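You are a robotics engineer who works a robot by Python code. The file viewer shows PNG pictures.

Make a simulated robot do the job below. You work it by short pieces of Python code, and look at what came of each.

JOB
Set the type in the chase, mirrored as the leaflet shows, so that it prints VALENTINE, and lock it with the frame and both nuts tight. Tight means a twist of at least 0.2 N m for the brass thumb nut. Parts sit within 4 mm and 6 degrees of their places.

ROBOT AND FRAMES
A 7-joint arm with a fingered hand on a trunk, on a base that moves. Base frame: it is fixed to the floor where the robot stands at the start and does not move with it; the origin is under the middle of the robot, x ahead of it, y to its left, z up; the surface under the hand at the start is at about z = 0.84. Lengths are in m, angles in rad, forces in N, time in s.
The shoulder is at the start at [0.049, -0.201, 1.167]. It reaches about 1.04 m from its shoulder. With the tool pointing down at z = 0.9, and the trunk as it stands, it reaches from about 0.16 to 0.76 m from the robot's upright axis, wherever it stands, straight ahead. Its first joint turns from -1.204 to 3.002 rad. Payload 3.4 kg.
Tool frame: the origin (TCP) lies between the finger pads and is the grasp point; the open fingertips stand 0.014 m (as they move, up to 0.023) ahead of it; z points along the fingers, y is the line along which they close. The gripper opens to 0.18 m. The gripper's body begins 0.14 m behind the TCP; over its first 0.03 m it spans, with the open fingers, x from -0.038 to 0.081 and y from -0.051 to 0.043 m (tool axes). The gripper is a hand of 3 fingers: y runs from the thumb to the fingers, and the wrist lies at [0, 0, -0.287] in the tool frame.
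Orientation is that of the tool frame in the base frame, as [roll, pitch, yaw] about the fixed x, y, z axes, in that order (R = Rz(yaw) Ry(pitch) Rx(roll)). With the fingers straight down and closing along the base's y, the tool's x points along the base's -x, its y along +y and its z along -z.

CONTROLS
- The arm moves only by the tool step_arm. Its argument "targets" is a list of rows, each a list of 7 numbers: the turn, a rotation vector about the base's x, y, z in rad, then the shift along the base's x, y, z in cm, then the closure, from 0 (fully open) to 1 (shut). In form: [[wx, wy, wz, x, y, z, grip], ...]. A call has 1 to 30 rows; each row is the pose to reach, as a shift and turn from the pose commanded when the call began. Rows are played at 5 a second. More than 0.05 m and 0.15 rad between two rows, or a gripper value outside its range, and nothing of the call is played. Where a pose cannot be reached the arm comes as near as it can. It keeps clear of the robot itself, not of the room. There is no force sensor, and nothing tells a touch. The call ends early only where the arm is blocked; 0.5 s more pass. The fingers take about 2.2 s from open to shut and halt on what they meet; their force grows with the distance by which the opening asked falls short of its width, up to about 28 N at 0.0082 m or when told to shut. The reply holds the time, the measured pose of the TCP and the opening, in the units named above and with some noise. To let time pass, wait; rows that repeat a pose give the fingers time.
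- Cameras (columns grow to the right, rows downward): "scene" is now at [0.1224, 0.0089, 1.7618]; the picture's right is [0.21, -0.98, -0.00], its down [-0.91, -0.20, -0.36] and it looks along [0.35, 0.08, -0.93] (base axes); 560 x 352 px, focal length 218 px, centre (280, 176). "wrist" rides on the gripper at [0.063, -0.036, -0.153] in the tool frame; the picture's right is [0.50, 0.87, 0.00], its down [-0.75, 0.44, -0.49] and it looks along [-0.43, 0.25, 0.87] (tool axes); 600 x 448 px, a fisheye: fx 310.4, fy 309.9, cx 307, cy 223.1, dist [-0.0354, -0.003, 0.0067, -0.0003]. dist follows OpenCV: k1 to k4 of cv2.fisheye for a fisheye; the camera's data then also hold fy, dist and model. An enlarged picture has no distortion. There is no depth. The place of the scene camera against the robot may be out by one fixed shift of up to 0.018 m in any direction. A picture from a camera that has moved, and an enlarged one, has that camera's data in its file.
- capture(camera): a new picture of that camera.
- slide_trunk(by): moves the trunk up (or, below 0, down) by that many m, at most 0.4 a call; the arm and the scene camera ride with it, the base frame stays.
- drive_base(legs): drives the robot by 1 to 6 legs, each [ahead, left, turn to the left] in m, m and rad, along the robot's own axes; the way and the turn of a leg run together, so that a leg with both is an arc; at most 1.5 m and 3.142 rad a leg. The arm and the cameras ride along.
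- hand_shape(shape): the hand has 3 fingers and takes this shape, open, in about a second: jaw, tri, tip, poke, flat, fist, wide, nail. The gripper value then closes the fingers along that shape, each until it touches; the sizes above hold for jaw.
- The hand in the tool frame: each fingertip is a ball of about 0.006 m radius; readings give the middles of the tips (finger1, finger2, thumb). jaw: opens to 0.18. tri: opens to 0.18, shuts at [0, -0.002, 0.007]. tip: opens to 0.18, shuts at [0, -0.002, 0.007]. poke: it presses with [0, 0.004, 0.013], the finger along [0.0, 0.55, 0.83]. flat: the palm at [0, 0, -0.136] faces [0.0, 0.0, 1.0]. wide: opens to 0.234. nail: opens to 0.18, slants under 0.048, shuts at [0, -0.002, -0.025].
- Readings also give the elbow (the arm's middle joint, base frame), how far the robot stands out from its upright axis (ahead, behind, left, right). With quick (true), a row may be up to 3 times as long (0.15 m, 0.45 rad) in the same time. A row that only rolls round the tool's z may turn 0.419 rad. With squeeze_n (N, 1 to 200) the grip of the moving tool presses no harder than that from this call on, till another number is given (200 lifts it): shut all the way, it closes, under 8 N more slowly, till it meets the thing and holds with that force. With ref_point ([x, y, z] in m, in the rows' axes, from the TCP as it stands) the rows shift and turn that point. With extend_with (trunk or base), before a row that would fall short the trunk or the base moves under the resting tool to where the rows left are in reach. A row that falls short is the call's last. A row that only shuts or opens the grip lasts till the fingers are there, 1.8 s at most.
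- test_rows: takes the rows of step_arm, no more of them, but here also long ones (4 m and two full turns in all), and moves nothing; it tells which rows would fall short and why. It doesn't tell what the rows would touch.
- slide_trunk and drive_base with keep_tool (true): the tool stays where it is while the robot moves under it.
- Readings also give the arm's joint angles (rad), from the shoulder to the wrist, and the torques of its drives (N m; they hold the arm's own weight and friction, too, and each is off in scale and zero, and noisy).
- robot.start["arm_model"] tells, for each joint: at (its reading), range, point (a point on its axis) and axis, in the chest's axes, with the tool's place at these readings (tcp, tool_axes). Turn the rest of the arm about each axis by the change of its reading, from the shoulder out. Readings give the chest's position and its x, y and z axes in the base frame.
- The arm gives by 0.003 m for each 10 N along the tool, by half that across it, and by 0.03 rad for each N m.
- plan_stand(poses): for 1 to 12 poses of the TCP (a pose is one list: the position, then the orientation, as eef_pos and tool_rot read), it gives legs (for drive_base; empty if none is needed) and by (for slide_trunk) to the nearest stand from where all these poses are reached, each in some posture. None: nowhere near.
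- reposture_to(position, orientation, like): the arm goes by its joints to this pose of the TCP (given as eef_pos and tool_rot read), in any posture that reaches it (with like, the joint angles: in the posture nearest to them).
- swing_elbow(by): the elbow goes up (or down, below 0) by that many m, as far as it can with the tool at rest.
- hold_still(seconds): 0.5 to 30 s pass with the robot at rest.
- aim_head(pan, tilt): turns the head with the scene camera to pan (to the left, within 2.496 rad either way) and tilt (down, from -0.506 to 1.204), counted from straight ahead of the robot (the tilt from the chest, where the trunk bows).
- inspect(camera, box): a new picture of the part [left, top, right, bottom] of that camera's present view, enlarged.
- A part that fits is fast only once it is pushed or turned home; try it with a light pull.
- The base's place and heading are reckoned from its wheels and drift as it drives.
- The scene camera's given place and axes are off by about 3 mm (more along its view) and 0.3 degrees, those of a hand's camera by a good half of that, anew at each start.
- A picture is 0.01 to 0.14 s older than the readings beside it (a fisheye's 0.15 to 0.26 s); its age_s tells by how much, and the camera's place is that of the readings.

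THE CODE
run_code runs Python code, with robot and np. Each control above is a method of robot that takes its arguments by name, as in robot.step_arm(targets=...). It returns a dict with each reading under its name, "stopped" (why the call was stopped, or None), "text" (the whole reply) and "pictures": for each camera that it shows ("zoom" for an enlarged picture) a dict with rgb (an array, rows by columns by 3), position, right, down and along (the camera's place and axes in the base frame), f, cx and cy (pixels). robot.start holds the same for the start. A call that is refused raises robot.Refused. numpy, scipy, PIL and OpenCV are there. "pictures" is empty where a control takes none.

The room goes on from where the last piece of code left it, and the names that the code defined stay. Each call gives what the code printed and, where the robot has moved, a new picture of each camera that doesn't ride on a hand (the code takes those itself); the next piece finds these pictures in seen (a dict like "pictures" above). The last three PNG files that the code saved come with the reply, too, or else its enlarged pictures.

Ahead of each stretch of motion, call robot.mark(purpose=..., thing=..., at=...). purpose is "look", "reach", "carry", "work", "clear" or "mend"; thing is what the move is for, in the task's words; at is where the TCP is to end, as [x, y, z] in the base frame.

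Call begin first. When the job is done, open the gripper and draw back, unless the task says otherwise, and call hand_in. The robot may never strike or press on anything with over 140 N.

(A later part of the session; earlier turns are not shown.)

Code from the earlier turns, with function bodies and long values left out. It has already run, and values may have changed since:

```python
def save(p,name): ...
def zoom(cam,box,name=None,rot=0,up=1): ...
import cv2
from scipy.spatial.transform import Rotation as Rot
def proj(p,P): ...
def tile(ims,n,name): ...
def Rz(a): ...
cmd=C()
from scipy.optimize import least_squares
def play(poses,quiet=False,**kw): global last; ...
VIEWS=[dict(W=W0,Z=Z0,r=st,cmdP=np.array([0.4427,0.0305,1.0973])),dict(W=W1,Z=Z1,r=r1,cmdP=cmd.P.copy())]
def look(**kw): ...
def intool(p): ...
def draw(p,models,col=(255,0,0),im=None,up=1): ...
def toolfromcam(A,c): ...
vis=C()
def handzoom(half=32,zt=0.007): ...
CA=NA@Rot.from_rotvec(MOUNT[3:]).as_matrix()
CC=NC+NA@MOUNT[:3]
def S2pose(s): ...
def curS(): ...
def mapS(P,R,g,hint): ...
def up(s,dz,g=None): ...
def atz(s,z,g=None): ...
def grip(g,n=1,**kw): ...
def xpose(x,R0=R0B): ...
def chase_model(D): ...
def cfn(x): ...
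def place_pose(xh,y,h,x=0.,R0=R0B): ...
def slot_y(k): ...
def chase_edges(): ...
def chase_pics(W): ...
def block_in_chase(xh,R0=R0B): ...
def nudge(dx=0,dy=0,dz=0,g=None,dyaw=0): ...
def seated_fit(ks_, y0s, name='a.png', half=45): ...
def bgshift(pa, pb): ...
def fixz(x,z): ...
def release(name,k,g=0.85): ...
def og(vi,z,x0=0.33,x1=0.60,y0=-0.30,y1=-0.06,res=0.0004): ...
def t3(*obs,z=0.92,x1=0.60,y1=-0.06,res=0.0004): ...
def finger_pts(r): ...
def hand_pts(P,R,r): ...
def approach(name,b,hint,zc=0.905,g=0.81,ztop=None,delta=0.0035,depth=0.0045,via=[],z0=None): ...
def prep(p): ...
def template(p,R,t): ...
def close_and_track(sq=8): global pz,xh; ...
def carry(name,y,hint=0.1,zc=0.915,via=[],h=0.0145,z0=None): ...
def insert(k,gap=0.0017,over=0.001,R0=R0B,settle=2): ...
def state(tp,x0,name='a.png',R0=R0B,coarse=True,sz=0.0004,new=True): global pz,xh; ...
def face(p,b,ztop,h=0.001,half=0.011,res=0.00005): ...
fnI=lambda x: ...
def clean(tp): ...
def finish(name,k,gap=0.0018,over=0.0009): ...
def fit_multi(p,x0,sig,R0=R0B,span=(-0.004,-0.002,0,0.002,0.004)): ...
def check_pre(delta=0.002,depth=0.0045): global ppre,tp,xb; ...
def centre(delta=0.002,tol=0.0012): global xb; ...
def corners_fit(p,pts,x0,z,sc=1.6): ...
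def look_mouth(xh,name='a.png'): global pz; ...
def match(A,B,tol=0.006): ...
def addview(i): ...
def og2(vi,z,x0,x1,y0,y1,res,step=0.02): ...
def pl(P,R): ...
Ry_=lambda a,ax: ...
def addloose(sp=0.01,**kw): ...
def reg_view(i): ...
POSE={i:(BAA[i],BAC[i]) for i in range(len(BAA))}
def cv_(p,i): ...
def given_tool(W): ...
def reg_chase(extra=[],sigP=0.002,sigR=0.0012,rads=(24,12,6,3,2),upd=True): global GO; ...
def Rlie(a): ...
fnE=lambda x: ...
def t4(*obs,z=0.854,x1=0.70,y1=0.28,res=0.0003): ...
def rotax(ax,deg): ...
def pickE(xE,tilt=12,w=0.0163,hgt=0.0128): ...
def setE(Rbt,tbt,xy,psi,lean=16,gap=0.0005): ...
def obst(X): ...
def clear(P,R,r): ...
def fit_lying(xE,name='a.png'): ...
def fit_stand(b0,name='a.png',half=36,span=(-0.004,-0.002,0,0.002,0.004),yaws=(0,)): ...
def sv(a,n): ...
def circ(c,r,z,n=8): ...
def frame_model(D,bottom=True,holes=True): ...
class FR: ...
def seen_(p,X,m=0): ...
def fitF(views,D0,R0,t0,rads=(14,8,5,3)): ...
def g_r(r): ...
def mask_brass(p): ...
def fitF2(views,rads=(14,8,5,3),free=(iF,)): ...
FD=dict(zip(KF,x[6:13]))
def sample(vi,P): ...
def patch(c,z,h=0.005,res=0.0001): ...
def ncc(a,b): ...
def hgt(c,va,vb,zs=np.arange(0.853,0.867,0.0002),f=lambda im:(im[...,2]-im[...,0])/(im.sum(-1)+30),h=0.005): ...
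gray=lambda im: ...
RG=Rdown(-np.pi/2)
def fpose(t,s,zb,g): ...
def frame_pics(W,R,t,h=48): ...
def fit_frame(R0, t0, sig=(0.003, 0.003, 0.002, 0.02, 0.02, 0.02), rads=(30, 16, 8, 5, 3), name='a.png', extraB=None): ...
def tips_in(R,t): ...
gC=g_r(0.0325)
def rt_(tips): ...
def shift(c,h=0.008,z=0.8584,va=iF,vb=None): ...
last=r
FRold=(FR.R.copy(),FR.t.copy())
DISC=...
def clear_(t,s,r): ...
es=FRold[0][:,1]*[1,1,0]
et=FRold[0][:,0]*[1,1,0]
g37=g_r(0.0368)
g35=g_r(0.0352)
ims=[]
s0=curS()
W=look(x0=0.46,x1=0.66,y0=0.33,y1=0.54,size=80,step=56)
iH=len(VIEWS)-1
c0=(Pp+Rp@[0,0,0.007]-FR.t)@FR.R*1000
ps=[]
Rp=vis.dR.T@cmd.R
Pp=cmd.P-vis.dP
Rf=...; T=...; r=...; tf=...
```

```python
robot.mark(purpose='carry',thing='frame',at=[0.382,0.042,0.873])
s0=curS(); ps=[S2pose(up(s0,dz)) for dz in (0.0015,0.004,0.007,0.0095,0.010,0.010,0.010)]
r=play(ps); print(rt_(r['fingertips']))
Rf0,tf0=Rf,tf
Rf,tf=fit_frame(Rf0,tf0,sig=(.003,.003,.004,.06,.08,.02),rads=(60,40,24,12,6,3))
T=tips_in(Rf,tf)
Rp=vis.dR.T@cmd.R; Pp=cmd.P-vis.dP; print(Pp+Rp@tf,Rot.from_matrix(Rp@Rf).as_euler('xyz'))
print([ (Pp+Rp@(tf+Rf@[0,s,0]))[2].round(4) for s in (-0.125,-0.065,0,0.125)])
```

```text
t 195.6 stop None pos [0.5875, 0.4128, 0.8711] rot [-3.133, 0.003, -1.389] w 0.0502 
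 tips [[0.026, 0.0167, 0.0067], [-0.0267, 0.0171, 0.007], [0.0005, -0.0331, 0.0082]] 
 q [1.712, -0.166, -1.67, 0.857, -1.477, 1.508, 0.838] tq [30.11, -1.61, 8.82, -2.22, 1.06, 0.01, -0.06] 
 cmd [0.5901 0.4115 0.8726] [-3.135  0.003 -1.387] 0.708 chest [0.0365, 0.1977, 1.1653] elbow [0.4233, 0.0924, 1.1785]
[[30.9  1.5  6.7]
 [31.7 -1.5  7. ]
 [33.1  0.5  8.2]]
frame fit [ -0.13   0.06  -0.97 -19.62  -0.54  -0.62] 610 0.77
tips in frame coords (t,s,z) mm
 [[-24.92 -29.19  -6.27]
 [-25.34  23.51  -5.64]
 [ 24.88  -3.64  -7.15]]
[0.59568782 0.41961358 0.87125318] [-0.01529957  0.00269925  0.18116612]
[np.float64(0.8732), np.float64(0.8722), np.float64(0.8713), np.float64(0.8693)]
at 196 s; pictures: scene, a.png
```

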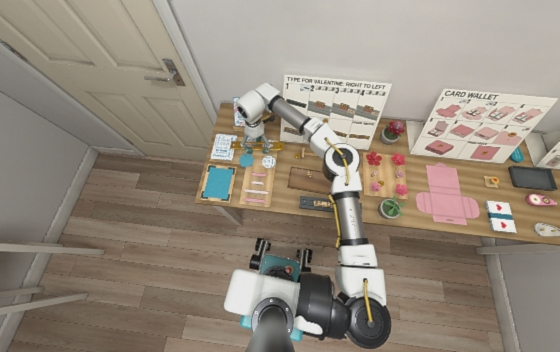

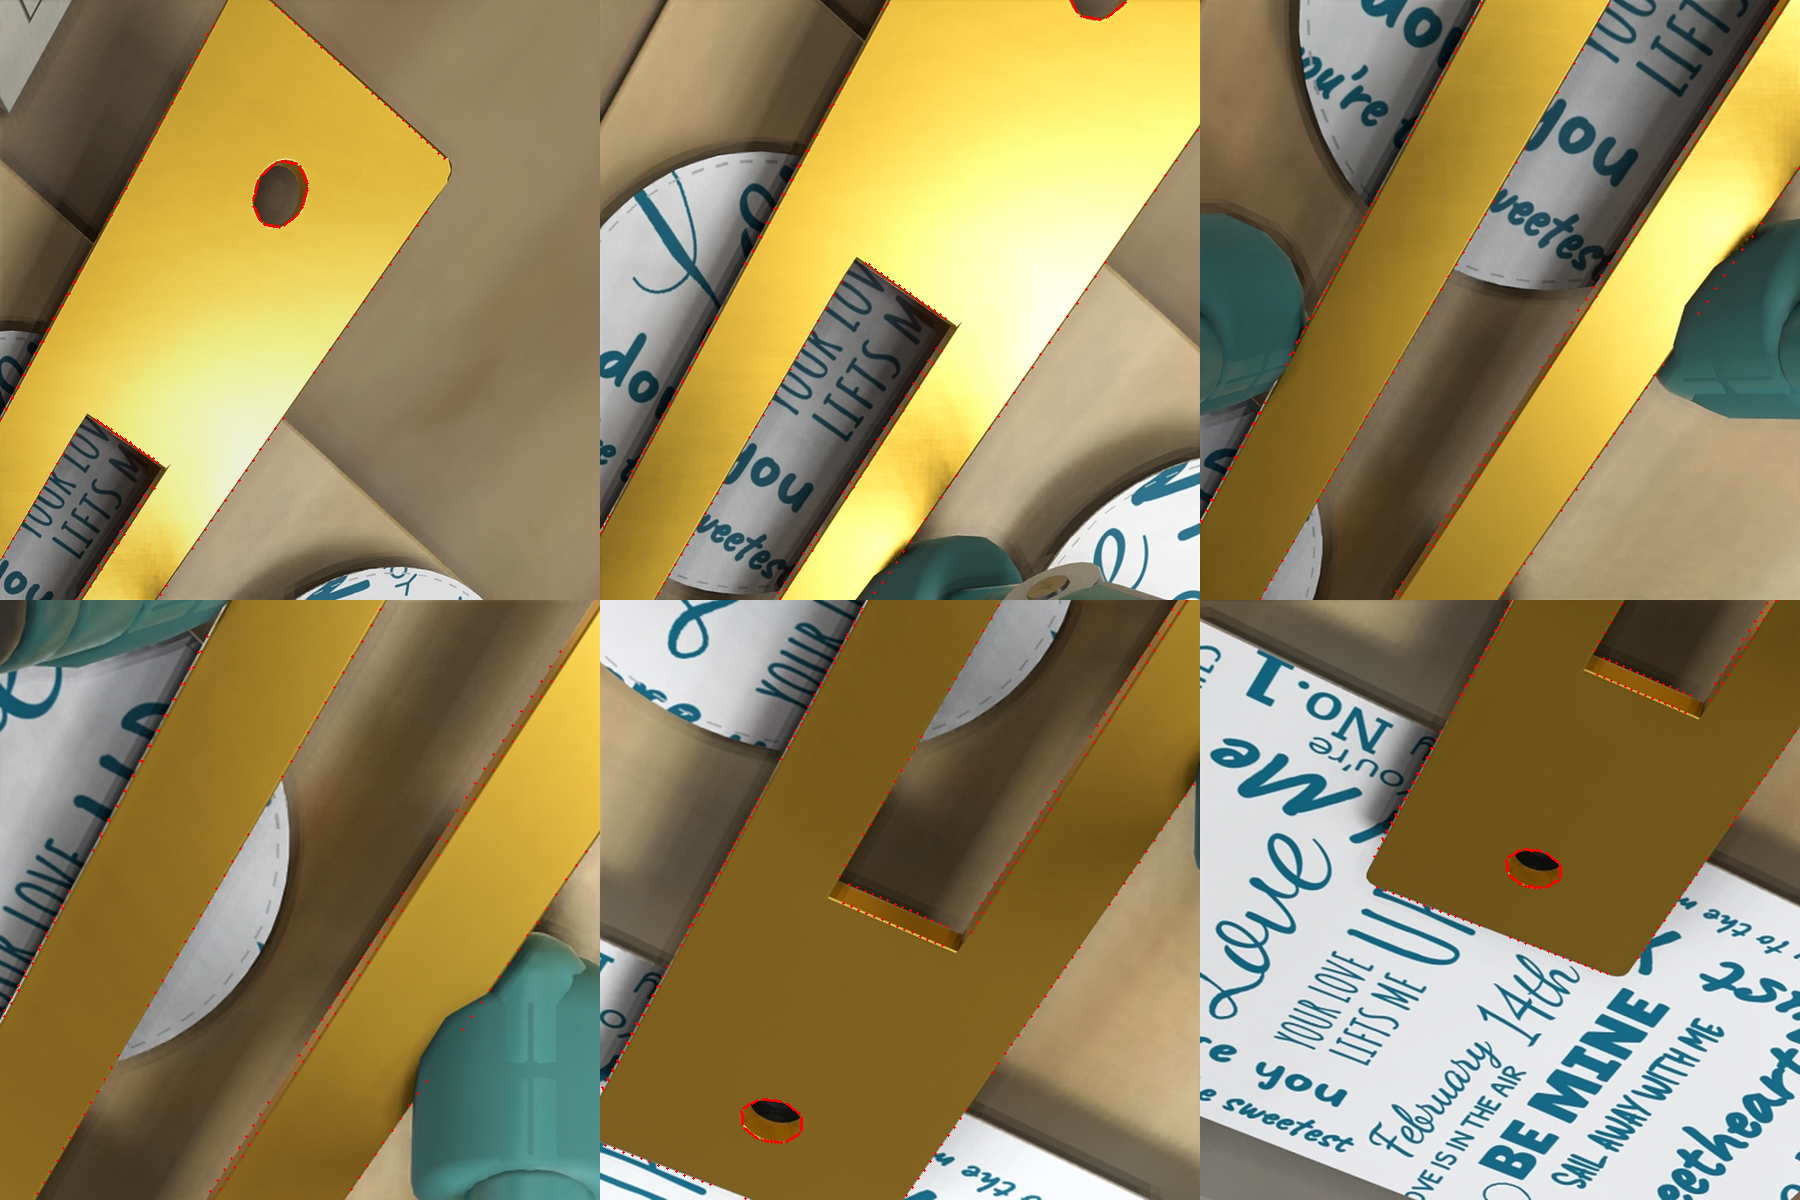

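```python
r=robot.hold_still(seconds=1.0); last=r; print(rt_(r['fingertips']))
Rf0,tf0=Rf,tf
Rf,tf=fit_frame(Rf0,tf0,sig=(.003,.003,.004,.06,.08,.02),rads=(40,24,12,6,3))
T=tips_in(Rf,tf)
```

```text
[[30.9  1.5  6.7]
 [31.7 -1.5  7. ]
 [33.1  0.5  8.2]]
frame fit [ -0.04   0.1   -0.96 -45.92 -38.46   1.2 ] 618 0.71
tips in frame coords (t,s,z) mm
 [[-25.12 -29.01  -5.69]
 [-25.41  23.61  -2.63]
 [ 24.65  -3.47  -7.32]]
at 197 s; pictures: scene, a.png
```

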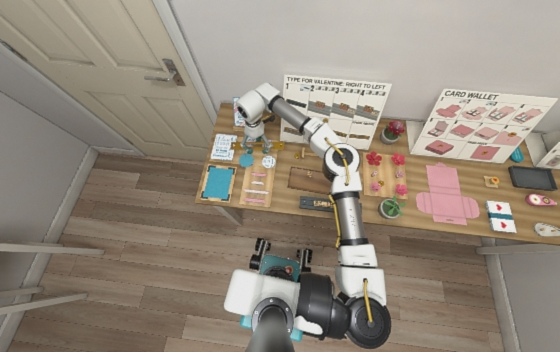

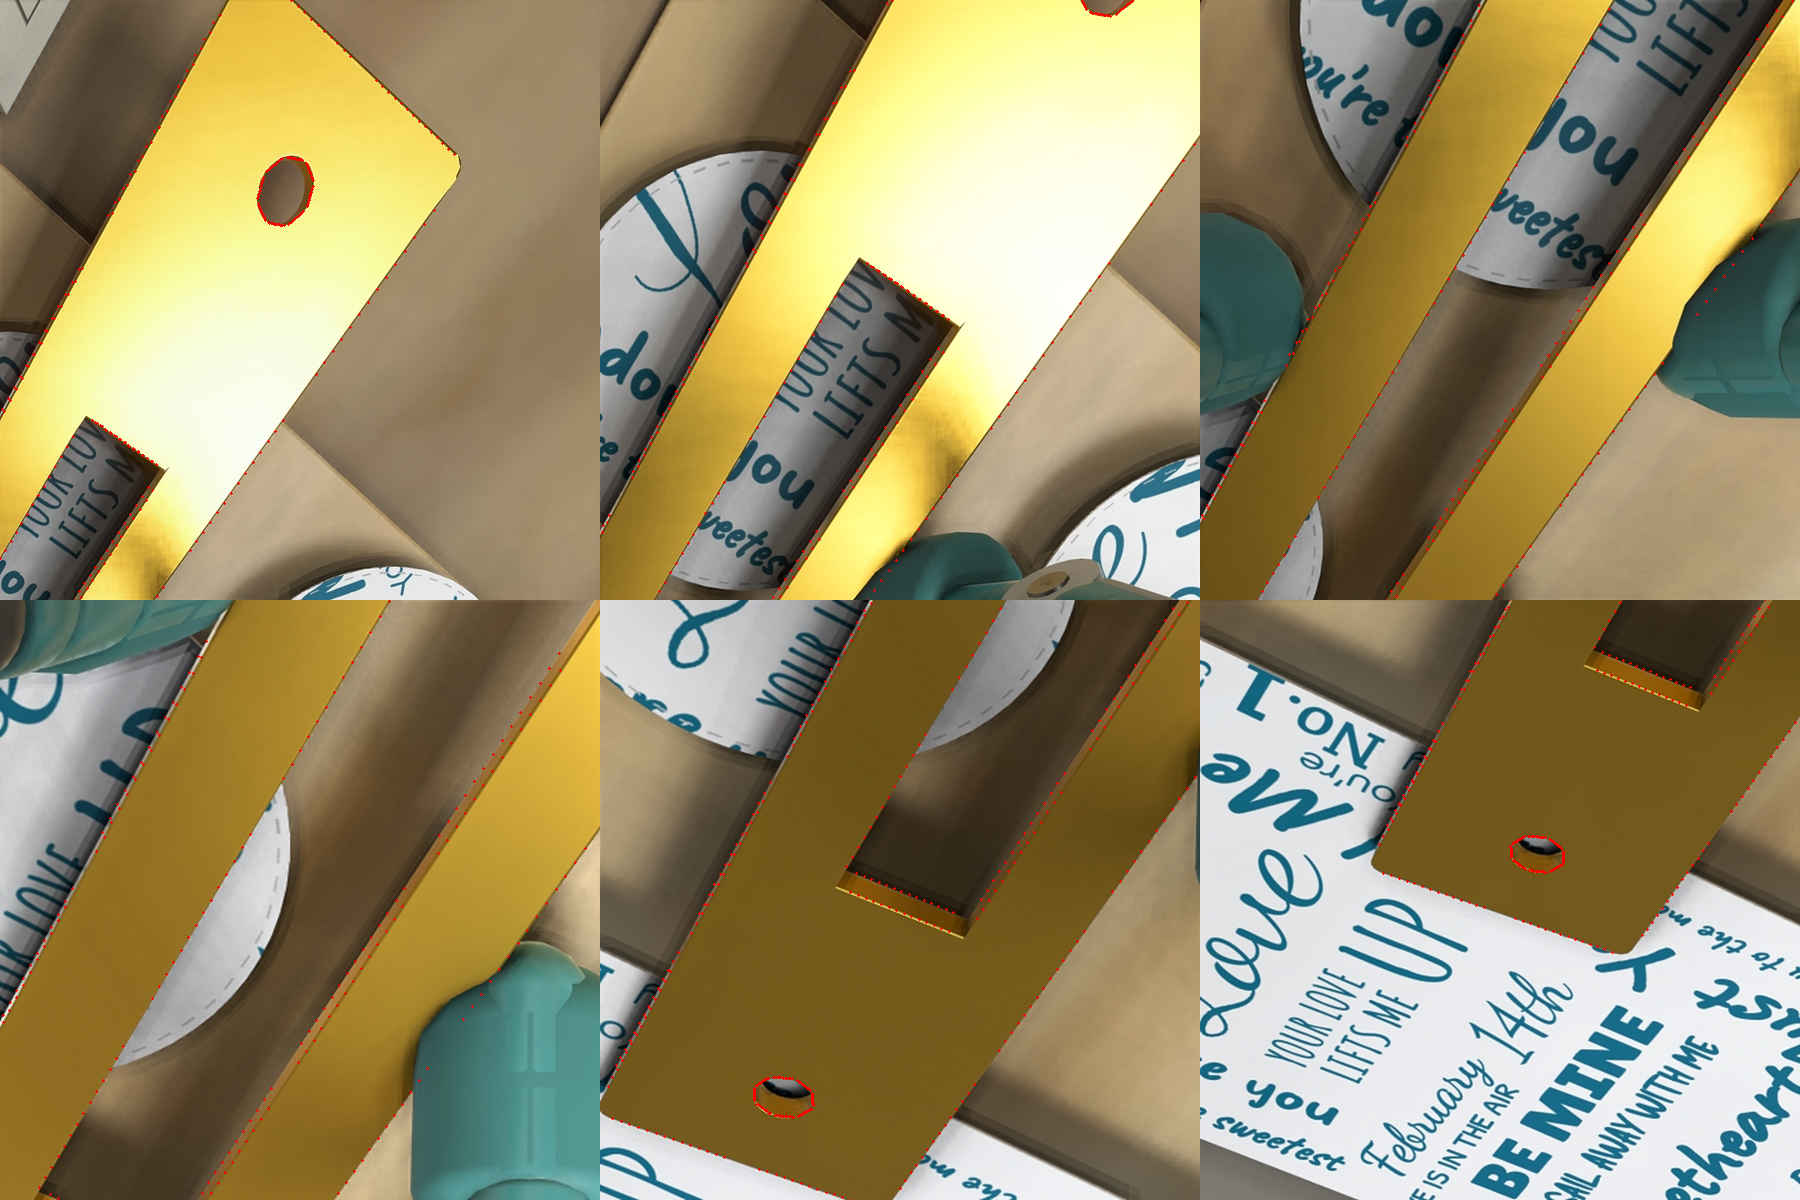

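```python
robot.mark(purpose='mend',thing='frame',at=[0.588,0.412,0.865])
s0=curS(); ps=[]; g36=g_r(0.036)
for ds,dz,g in ((-1,-1.5,gC),(-2.5,-4,gC),(-3.5,-6.5,gC),(-3.5,-8,gC),(-3.5,-8,g36),(-3.5,-7,g36),(-3.5,-6.6,g36),(-3.5,-6.6,g36)):
    s=s0.copy(); s[:3]+=ds*FR.R[:,1]*[1,1,0]/1000; s[2]+=dz/1000; s[6]=g; ps.append(S2pose(s))
r=play(ps,squeeze_n=22); print(rt_(r['fingertips']))
Rp=vis.dR.T@cmd.R; Pp=cmd.P-vis.dP
Rf,tf=fit_frame(Rp.T@Rz(0.181),Rp.T@(np.r_[(FR.t-0.004*FR.R[:,1])[:2],0.8613]-Pp),sig=(.003,.004,.002,.02,.04,.03),rads=(60,40,24,12,6,3))
T=tips_in(Rf,tf); print('nominal',((np.array([0,0,.007])-tf)@Rf*1000).round(2))
FR.R=Rp@Rf; FR.t=Pp+Rp@tf; print(FR.t,Rot.from_matrix(FR.R).as_euler('xyz'),((FR.t-FRold[1])@FRold[0]*1000).round(1))
DISC['scallop']=((0.5156,0.452),35.6)
for a in (-3,-2,-1,0): print(a,clear_(-8.8,a,36.2))
```

```text
t 198.9 stop None pos [0.589, 0.4091, 0.8644] rot [-3.131, 0.003, -1.389] w 0.0604 
 tips [[0.0323, 0.0184, 0.0077], [-0.0306, 0.0177, 0.0069], [0.0002, -0.0354, 0.0075]] 
 q [1.703, -0.155, -1.676, 0.869, -1.482, 1.497, 0.84] tq [28.86, -1.37, 7.88, -2.04, 0.9, 0.0, -0.1] 
 cmd [0.5907 0.4081 0.866 ] [-3.135  0.003 -1.387] 0.669 chest [0.0362, 0.1976, 1.1653] elbow [0.4223, 0.0864, 1.1742]
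[[37.2 -0.2  7.7]
 [35.4 -0.   6.9]
 [35.4  0.2  7.5]]
frame fit [-0.33  0.79  0.64  4.26  6.93  2.38] 623 0.67
tips in frame coords (t,s,z) mm
 [[-26.91 -36.54  -4.09]
 [-26.1   26.36  -3.4 ]
 [ 26.95  -4.53  -3.54]]
nominal [-8.45 -4.27 -3.31]
[0.59635896 0.41720169 0.86194121] [0.00426387 0.00692546 0.18339471] [  6.5 -15.1   1. ]
-3 {'A': (8.6, 'scallop'), 'B': (2.7, 'd2'), 'T': (4.6, 'love')}
-2 {'A': (8.2, 'scallop'), 'B': (3.2, 'd2'), 'T': (3.6, 'love')}
-1 {'A': (7.8, 'scallop'), 'B': (3.6, 'd2'), 'T': (2.6, 'love')}
0 {'A': (7.5, 'scallop'), 'B': (4.0, 'd2'), 'T': (1.6, 'love')}
at 199 s; pictures: scene, a.png
```

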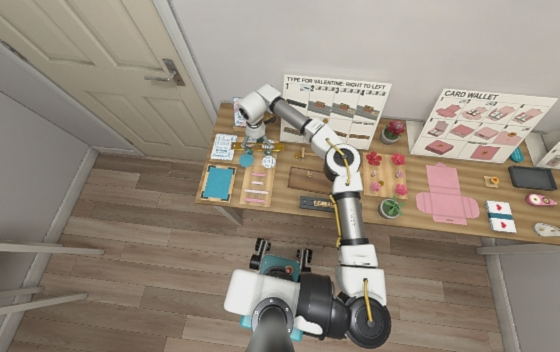

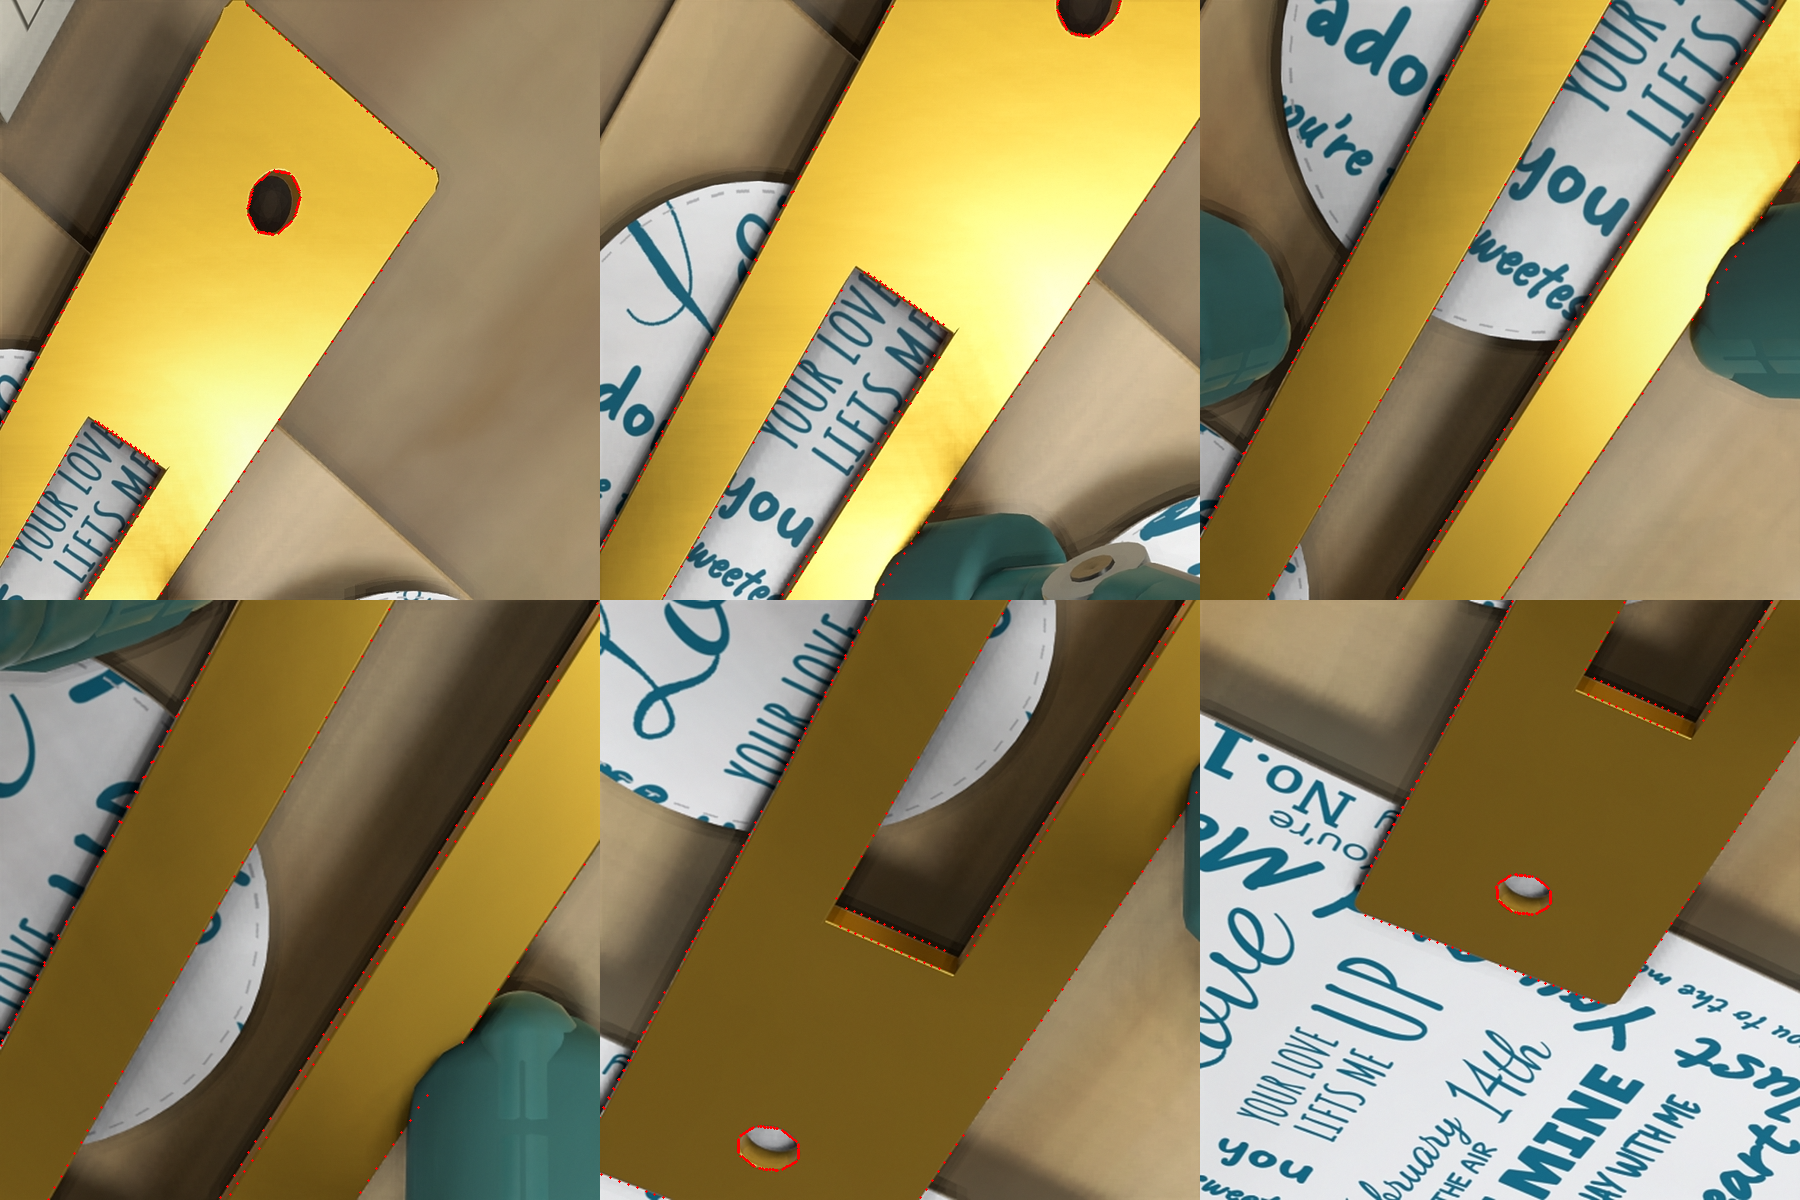

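```python
s0=curS(); ps=[]
for ds,dt in ((0.5,-0.5),(2.2,-0.6),(3.8,-0.5),(4.2,-0.3),(4.2,-0.3),(4.2,-0.3)):
    s=s0.copy(); s[:3]+=(ds*FR.R[:,1]+dt*FR.R[:,0])*[1,1,0]/1000; s[2]+=0.0002; ps.append(S2pose(s))
r=play(ps+[(ps[-1][0],ps[-1][1],gC)]); print(rt_(r['fingertips']))
Rp=vis.dR.T@cmd.R; Pp=cmd.P-vis.dP
Rf,tf=fit_frame(Rp.T@FR.R,Rp.T@(FR.t-Pp),sig=(.003,.004,.002,.02,.03,.02),rads=(50,30,16,8,5,3))
T=tips_in(Rf,tf); print('nominal',((np.array([0,0,.007])-tf)@Rf*1000).round(2))
def about(P,R,pt,rv):
    Q=Rot.from_rotvec(rv).as_matrix(); return pt+Q@(P-pt),Q@R
if abs(T[2,1])<0.002 and np.abs(T[:,0]).max()<0.0265:
    pt=cmd.P+cmd.R@[0,-0.0335,0.007]; ax=FR.R[:,1]
    ps=[(*about(cmd.P,cmd.R,pt,-ax*0.085*f_),0.77) for f_ in (0.2,0.42,0.6,0.73,0.83,0.92,1,1,1,1,1,1)]
    print('finger drop',((ps[-1][0]+ps[-1][1]@[0,0.015,0.007])-(cmd.P+cmd.R@[0,0.015,0.007]))*1000)
    FRr=(Rp@Rf,Pp+Rp@tf)
    r=play(ps); print(rt_(r['fingertips']))
    Rp=vis.dR.T@cmd.R; Pp=cmd.P-vis.dP
    Rf,tf=fit_frame(Rp.T@FRr[0],Rp.T@(FRr[1]-Pp),sig=(.003,.004,.003,.02,.05,.02),rads=(50,30,16,8,5,3))
    T=tips_in(Rf,tf); print(Pp+Rp@tf,Rot.from_matrix(Rp@Rf).as_euler('xyz'))
save(handzoom(90),'b.png')
```

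```text
t 201.4 stop None pos [0.586, 0.4139, 0.8657] rot [-3.133, 0.003, -1.389] w 0.0507 
 tips [[0.0218, 0.0151, 0.0059], [-0.0209, 0.0168, 0.0062], [-0.0002, -0.0338, 0.0067]] 
 q [1.705, -0.168, -1.676, 0.857, -1.48, 1.501, 0.84] tq [27.98, -1.05, 7.83, -1.86, 0.76, -0.1, -0.04] 
 cmd [0.5897 0.4121 0.8662] [-3.135  0.003 -1.387] 0.708 chest [0.036, 0.1975, 1.1653] elbow [0.4218, 0.0909, 1.1751]
[[26.4  2.2  5.9]
 [26.5 -4.1  6.2]
 [33.8 -0.2  6.7]]
frame fit [  0.6   -1.1   -1.33   0.15 -11.5    0.03] 602 0.69
tips in frame coords (t,s,z) mm
 [[-24.51 -20.74  -0.5 ]
 [-26.14  21.96  -0.88]
 [ 24.42   1.17  -1.53]]
nominal [-9.38  1.03 -1.7 ]
finger drop [ 0.19673868  0.05433472 -4.11620173]
t 204.1 stop None pos [0.587, 0.4127, 0.8676] rot [-3.041, 0.005, -1.388] w 0.0403 
 tips [[0.0189, 0.0143, 0.0068], [-0.0192, 0.0161, 0.0069], [0.0, -0.0269, 0.0071]] 
 q [1.726, -0.124, -1.688, 0.99, -1.536, 1.433, 0.93] tq [21.37, 0.2, 4.43, -1.84, 0.0, 0.14, -0.01] 
 cmd [0.5892 0.4121 0.8633] [-3.05   0.003 -1.387] 0.77 chest [0.0328, 0.1967, 1.1669] elbow [0.4274, 0.076, 1.1815]
[[23.5  2.9  6.8]
 [24.7 -4.3  6.9]
 [26.9 -0.   7.1]]
frame fit [ 0.5  -0.42 -5.02 -4.2  -8.37 -0.5 ] 621 0.6
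tips in frame coords (t,s,z) mm
 [[-24.05 -17.44  -0.32]
 [-25.78  20.66  -0.47]
 [ 17.09   1.39   2.41]]
[0.59772438 0.41594334 0.85559069] [ 0.00021173 -0.01294528  0.18286101]
at 204 s; pictures: scene, a.png, b.png
```

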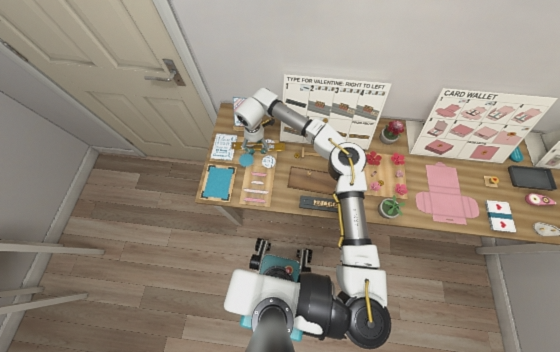

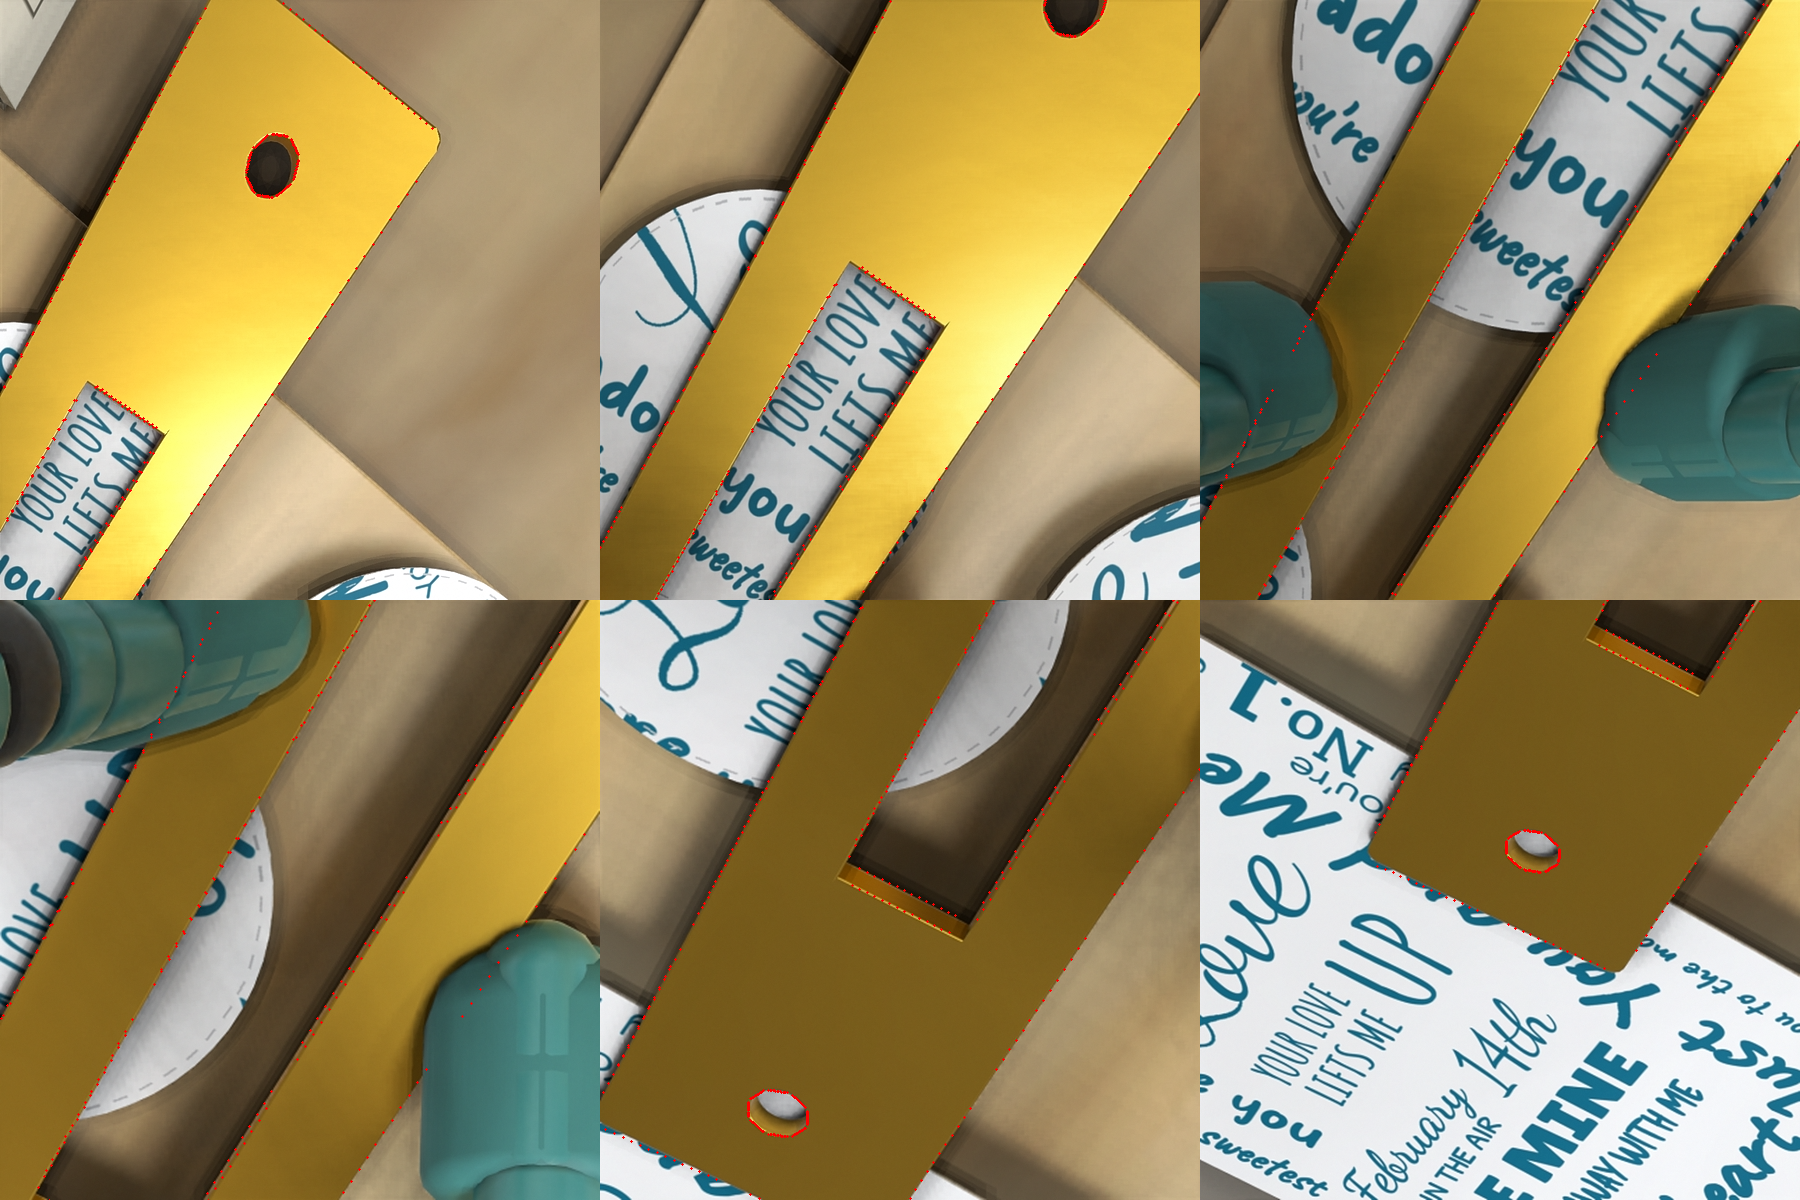

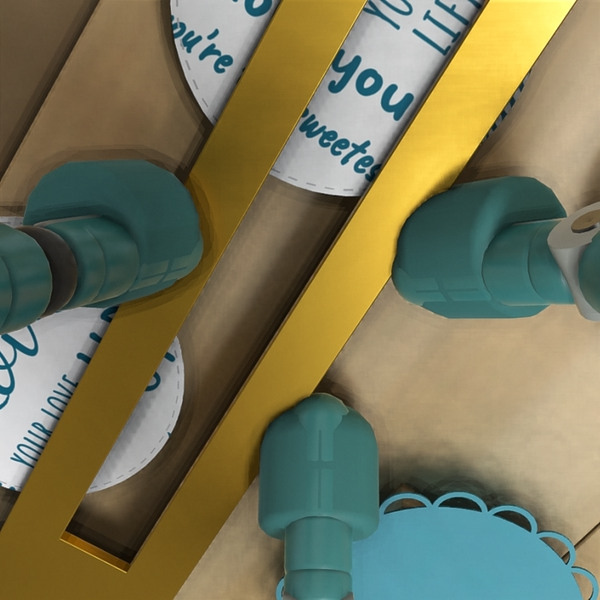

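```python
robot.mark(purpose='mend',thing='frame',at=[0.588,0.412,0.862])
FR.R=Rz(0.1829)@Rot.from_euler('xyz',[0.003,0,0]).as_matrix(); FR.t=np.array([0.5970,0.4165,0.8612])
sA=curS(); sB=fpose(-8.8,0,5.0,0.77); ps=[]
for f_,g in ((0.35,0.77),(0.7,0.77),(1,g36),(1,g36),(1,g36),(1,g36)):
    s=sA+(sB-sA)*f_; s[6]=g; ps.append(S2pose(s))
r=play(ps,squeeze_n=5); print(rt_(r['fingertips']))
Rp=vis.dR.T@cmd.R; Pp=cmd.P-vis.dP
Rf,tf=fit_frame(Rp.T@FR.R,Rp.T@(FR.t-Pp),sig=(.003,.004,.002,.02,.04,.03),rads=(60,40,24,12,6,3))
T=tips_in(Rf,tf); print('nominal',((np.array([0,0,.007])-tf)@Rf*1000).round(2))
print(Pp+Rp@tf,Rot.from_matrix(Rp@Rf).as_euler('xyz'))
W=look(x0=0.46,x1=0.66,y0=0.33,y1=0.54,size=80,step=56); iH=len(VIEWS)-1; POSE[iH]=(Rp@CA,Pp+Rp@CC)
for it in range(2):
    cs=[(0.525,0.53),(0.54,0.53),(0.612,0.535),(0.512,0.352),(0.634,0.376),(0.636,0.36),(0.615,0.478)]
    sh=np.array([shift(c,h=0.006,vb=iH) for c in cs]); ok=sh[:,2]>0.85; A0,c0=POSE[iH]; print(sh.round(2).tolist())
    def f(x):
        A=Rot.from_rotvec(x[3:]).as_matrix(); e=[]
        for c,s in zip(np.array(cs)[ok],sh[ok,:2]/1000):
            d=A@(np.r_[np.array(c)+s,0.8584]-c0); X=c0+x[:3]+d*(0.8584-c0[2]-x[2])/d[2]; e+=list((X[:2]-c)/0.0002)
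        return np.r_[e,x[3:]/0.003]
    s=least_squares(f,np.zeros(6),x_scale=0.001,loss='soft_l1'); POSE[iH]=(Rot.from_rotvec(s.x[3:]).as_matrix()@A0,c0+s.x[:3]); print((s.x*1000).round(2))
Rt,Pt=toolfromcam(*POSE[iH]); print(Pt+Rt@tf,Rot.from_matrix(Rt@Rf).as_euler('xyz'))
sv(og2(iH,0.8587,0.47,0.66,0.31,0.57,0.0002),'b.png')
```

```text
t 205.5 stop None pos [0.5883, 0.4118, 0.8721] rot [-3.134, 0.005, -1.385] w 0.0611 
 tips [[0.0305, 0.0178, 0.0078], [-0.0311, 0.0182, 0.0072], [0.0001, -0.0364, 0.0069]] 
 q [1.714, -0.164, -1.669, 0.857, -1.475, 1.51, 0.833] tq [28.51, -1.95, 8.05, -1.91, 0.97, -0.01, -0.06] 
 cmd [0.5903 0.4115 0.8735] [-3.135  0.003 -1.386] 0.669 chest [0.0344, 0.1971, 1.1657] elbow [0.4243, 0.0919, 1.177]
[[35.3  0.2  7.8]
 [36.  -0.2  7.2]
 [36.4  0.1  6.9]]
frame fit [ 0.58 -0.56  0.19  0.83 -0.57  0.31] 636 0.66
tips in frame coords (t,s,z) mm
 [[-27.18 -29.93   4.05]
 [-27.57  31.67   4.6 ]
 [ 27.03   0.46   4.9 ]]
nominal [-9.37  0.57  4.82]
[0.59766972 0.41605353 0.86138477] [ 0.00383288 -0.00057174  0.18320431]
[[0.2, 1.6, 0.99], [0.2, 1.5, 0.81], [0.4, 1.2, 0.99], [0.4, 7.0, 0.23], [0.4, 1.1, 1.0], [0.4, 1.2, 0.99], [0.4, 1.2, 0.99]]
[-0.78 -1.1  -0.03 -0.24 -2.36  0.31]
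[[0.0, 0.1, 0.99], [-0.1, 0.0, 0.81], [0.0, -0.1, 0.99], [0.1, 5.9, 0.23], [0.0, 0.0, 1.0], [0.0, 0.0, 0.99], [0.0, 0.0, 0.99]]
[-0.13 -0.04  0.03  0.22 -0.87  0.16]
[0.59726781 0.41488941 0.86126207] [ 0.0032226  -0.0037411   0.18366645]
at 206 s; pictures: scene, a.png, b.png
```

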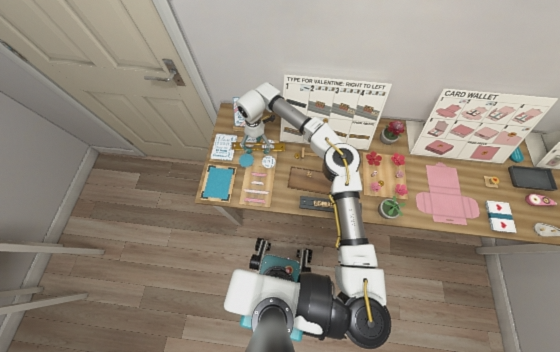

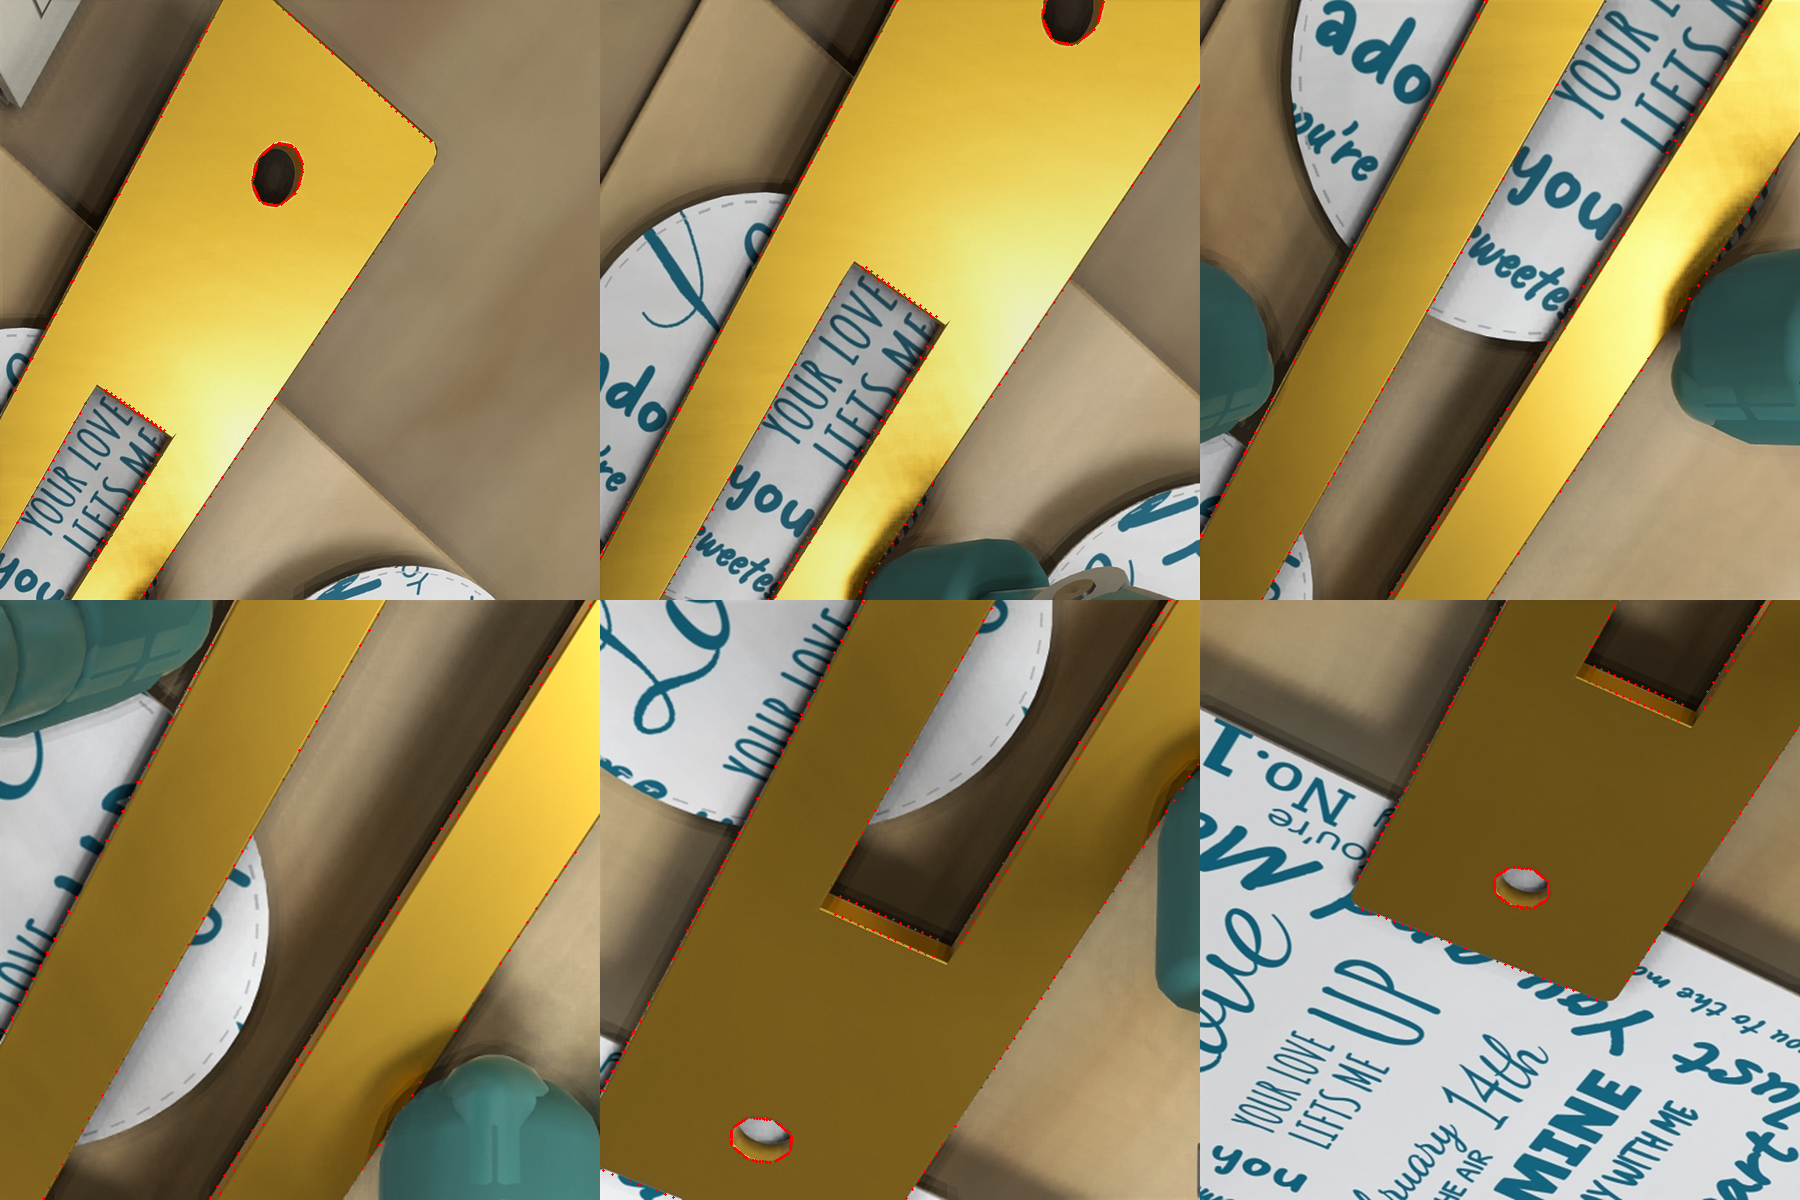

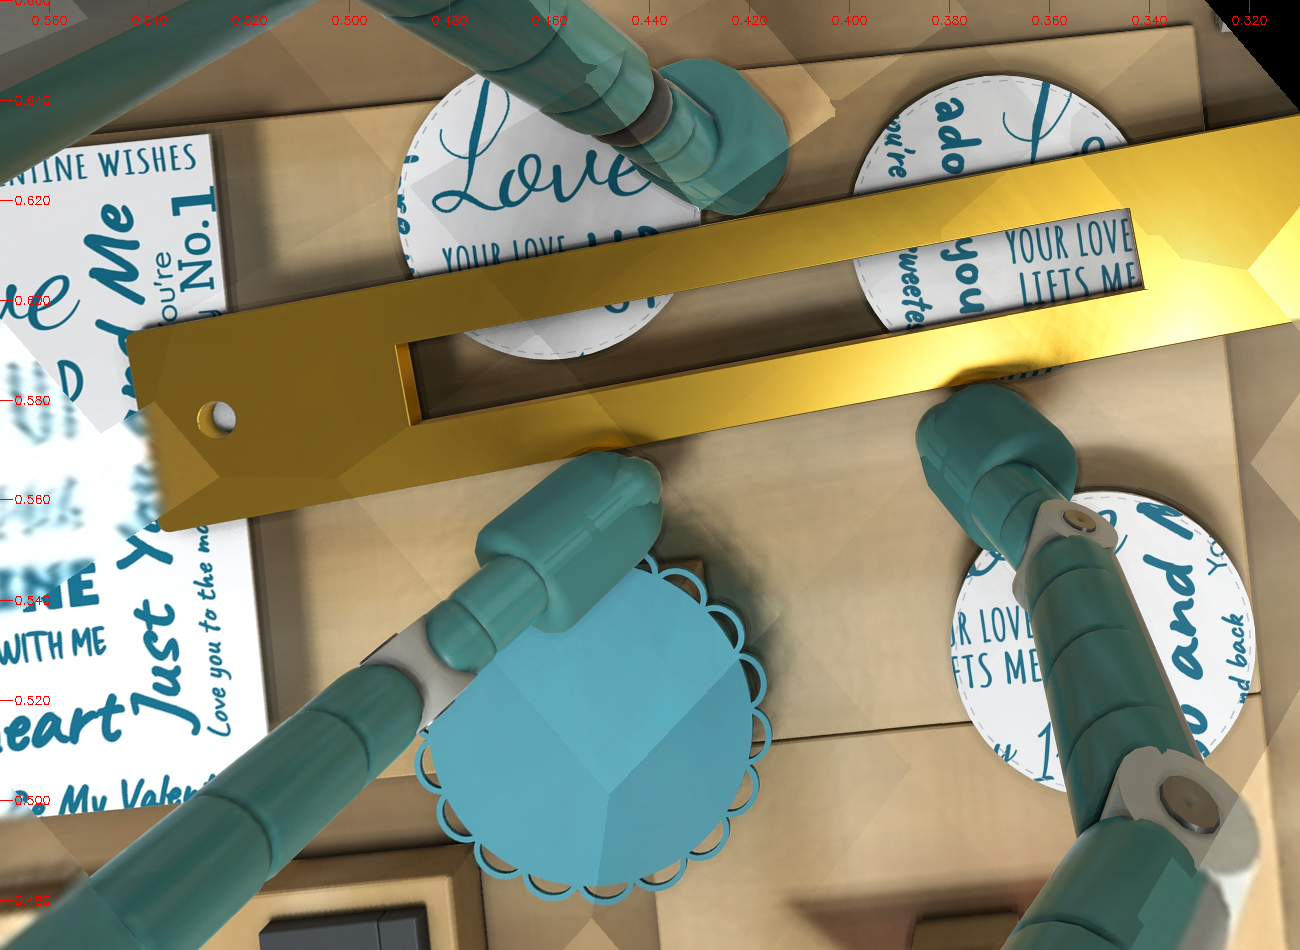

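```python
FR.R=Rp@Rf; FR.t=Pp+Rp@tf
def fpose2(t,s,zb,g,phi=0):
    R=FR.R@Rot.from_rotvec([0,-phi,0]).as_matrix()@RG; P=FR.t+FR.R@np.array([t,s,zb])/1000-R@[0,0,0.007]
    return mapS(P,R,g,-1.35)
wp=[(-9.2,0,2.5,g36,0.005),(-9.1,0,-0.5,g36,0.015),(-9.0,0,-3.5,g36,0.025),(-9.0,0,-6,g36,0.035),(-9.0,0,-7.3,g36,0.04),(-9.0,0,-7.3,g36,0.04),(-9.0,0,-7.3,g36,0.04),(-9.0,0,-7.3,gC,0.04)]
r=play([S2pose(fpose2(*w)) for w in wp],squeeze_n=5); print(rt_(r['fingertips']))
Rp=vis.dR.T@cmd.R; Pp=cmd.P-vis.dP
Rf,tf=fit_frame(Rp.T@FR.R,Rp.T@(FR.t-Pp),sig=(.003,.004,.003,.02,.04,.03),rads=(60,40,24,12,6,3))
T=tips_in(Rf,tf); print('nominal',((np.array([0,0,.007])-tf)@Rf*1000).round(2))
print(Pp+Rp@tf,Rot.from_matrix(Rp@Rf).as_euler('xyz'))
save(handzoom(110),'b.png')
```

```text
t 208.2 stop None pos [0.5871, 0.4122, 0.8601] rot [-3.095, 0.001, -1.386] w 0.0513 
 tips [[0.0246, 0.0157, 0.0065], [-0.0264, 0.0157, 0.0074], [-0.0005, -0.0326, 0.0065]] 
 q [1.707, -0.147, -1.686, 0.915, -1.508, 1.466, 0.874] tq [29.17, -0.88, 8.38, -1.74, 1.01, 0.05, -0.07] 
 cmd [0.5905 0.411  0.8614] [-3.095  0.004 -1.386] 0.708 chest [0.0345, 0.1971, 1.1657] elbow [0.428, 0.0871, 1.1752]
[[29.2  1.3  6.5]
 [30.7 -0.4  7.4]
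 [32.6 -0.5  6.5]]
frame fit [-0.6   0.06  0.67  4.45 -7.77  2.31] 588 0.61
tips in frame coords (t,s,z) mm
 [[-24.23 -24.64  -7.81]
 [-24.08  26.35  -8.93]
 [ 24.1    0.36  -6.36]]
nominal [-8.46 -0.08 -7.91]
[0.59707044 0.41600192 0.86205912] [ 0.0082747  -0.00835395  0.18546947]
at 208 s; pictures: scene, a.png, b.png
```

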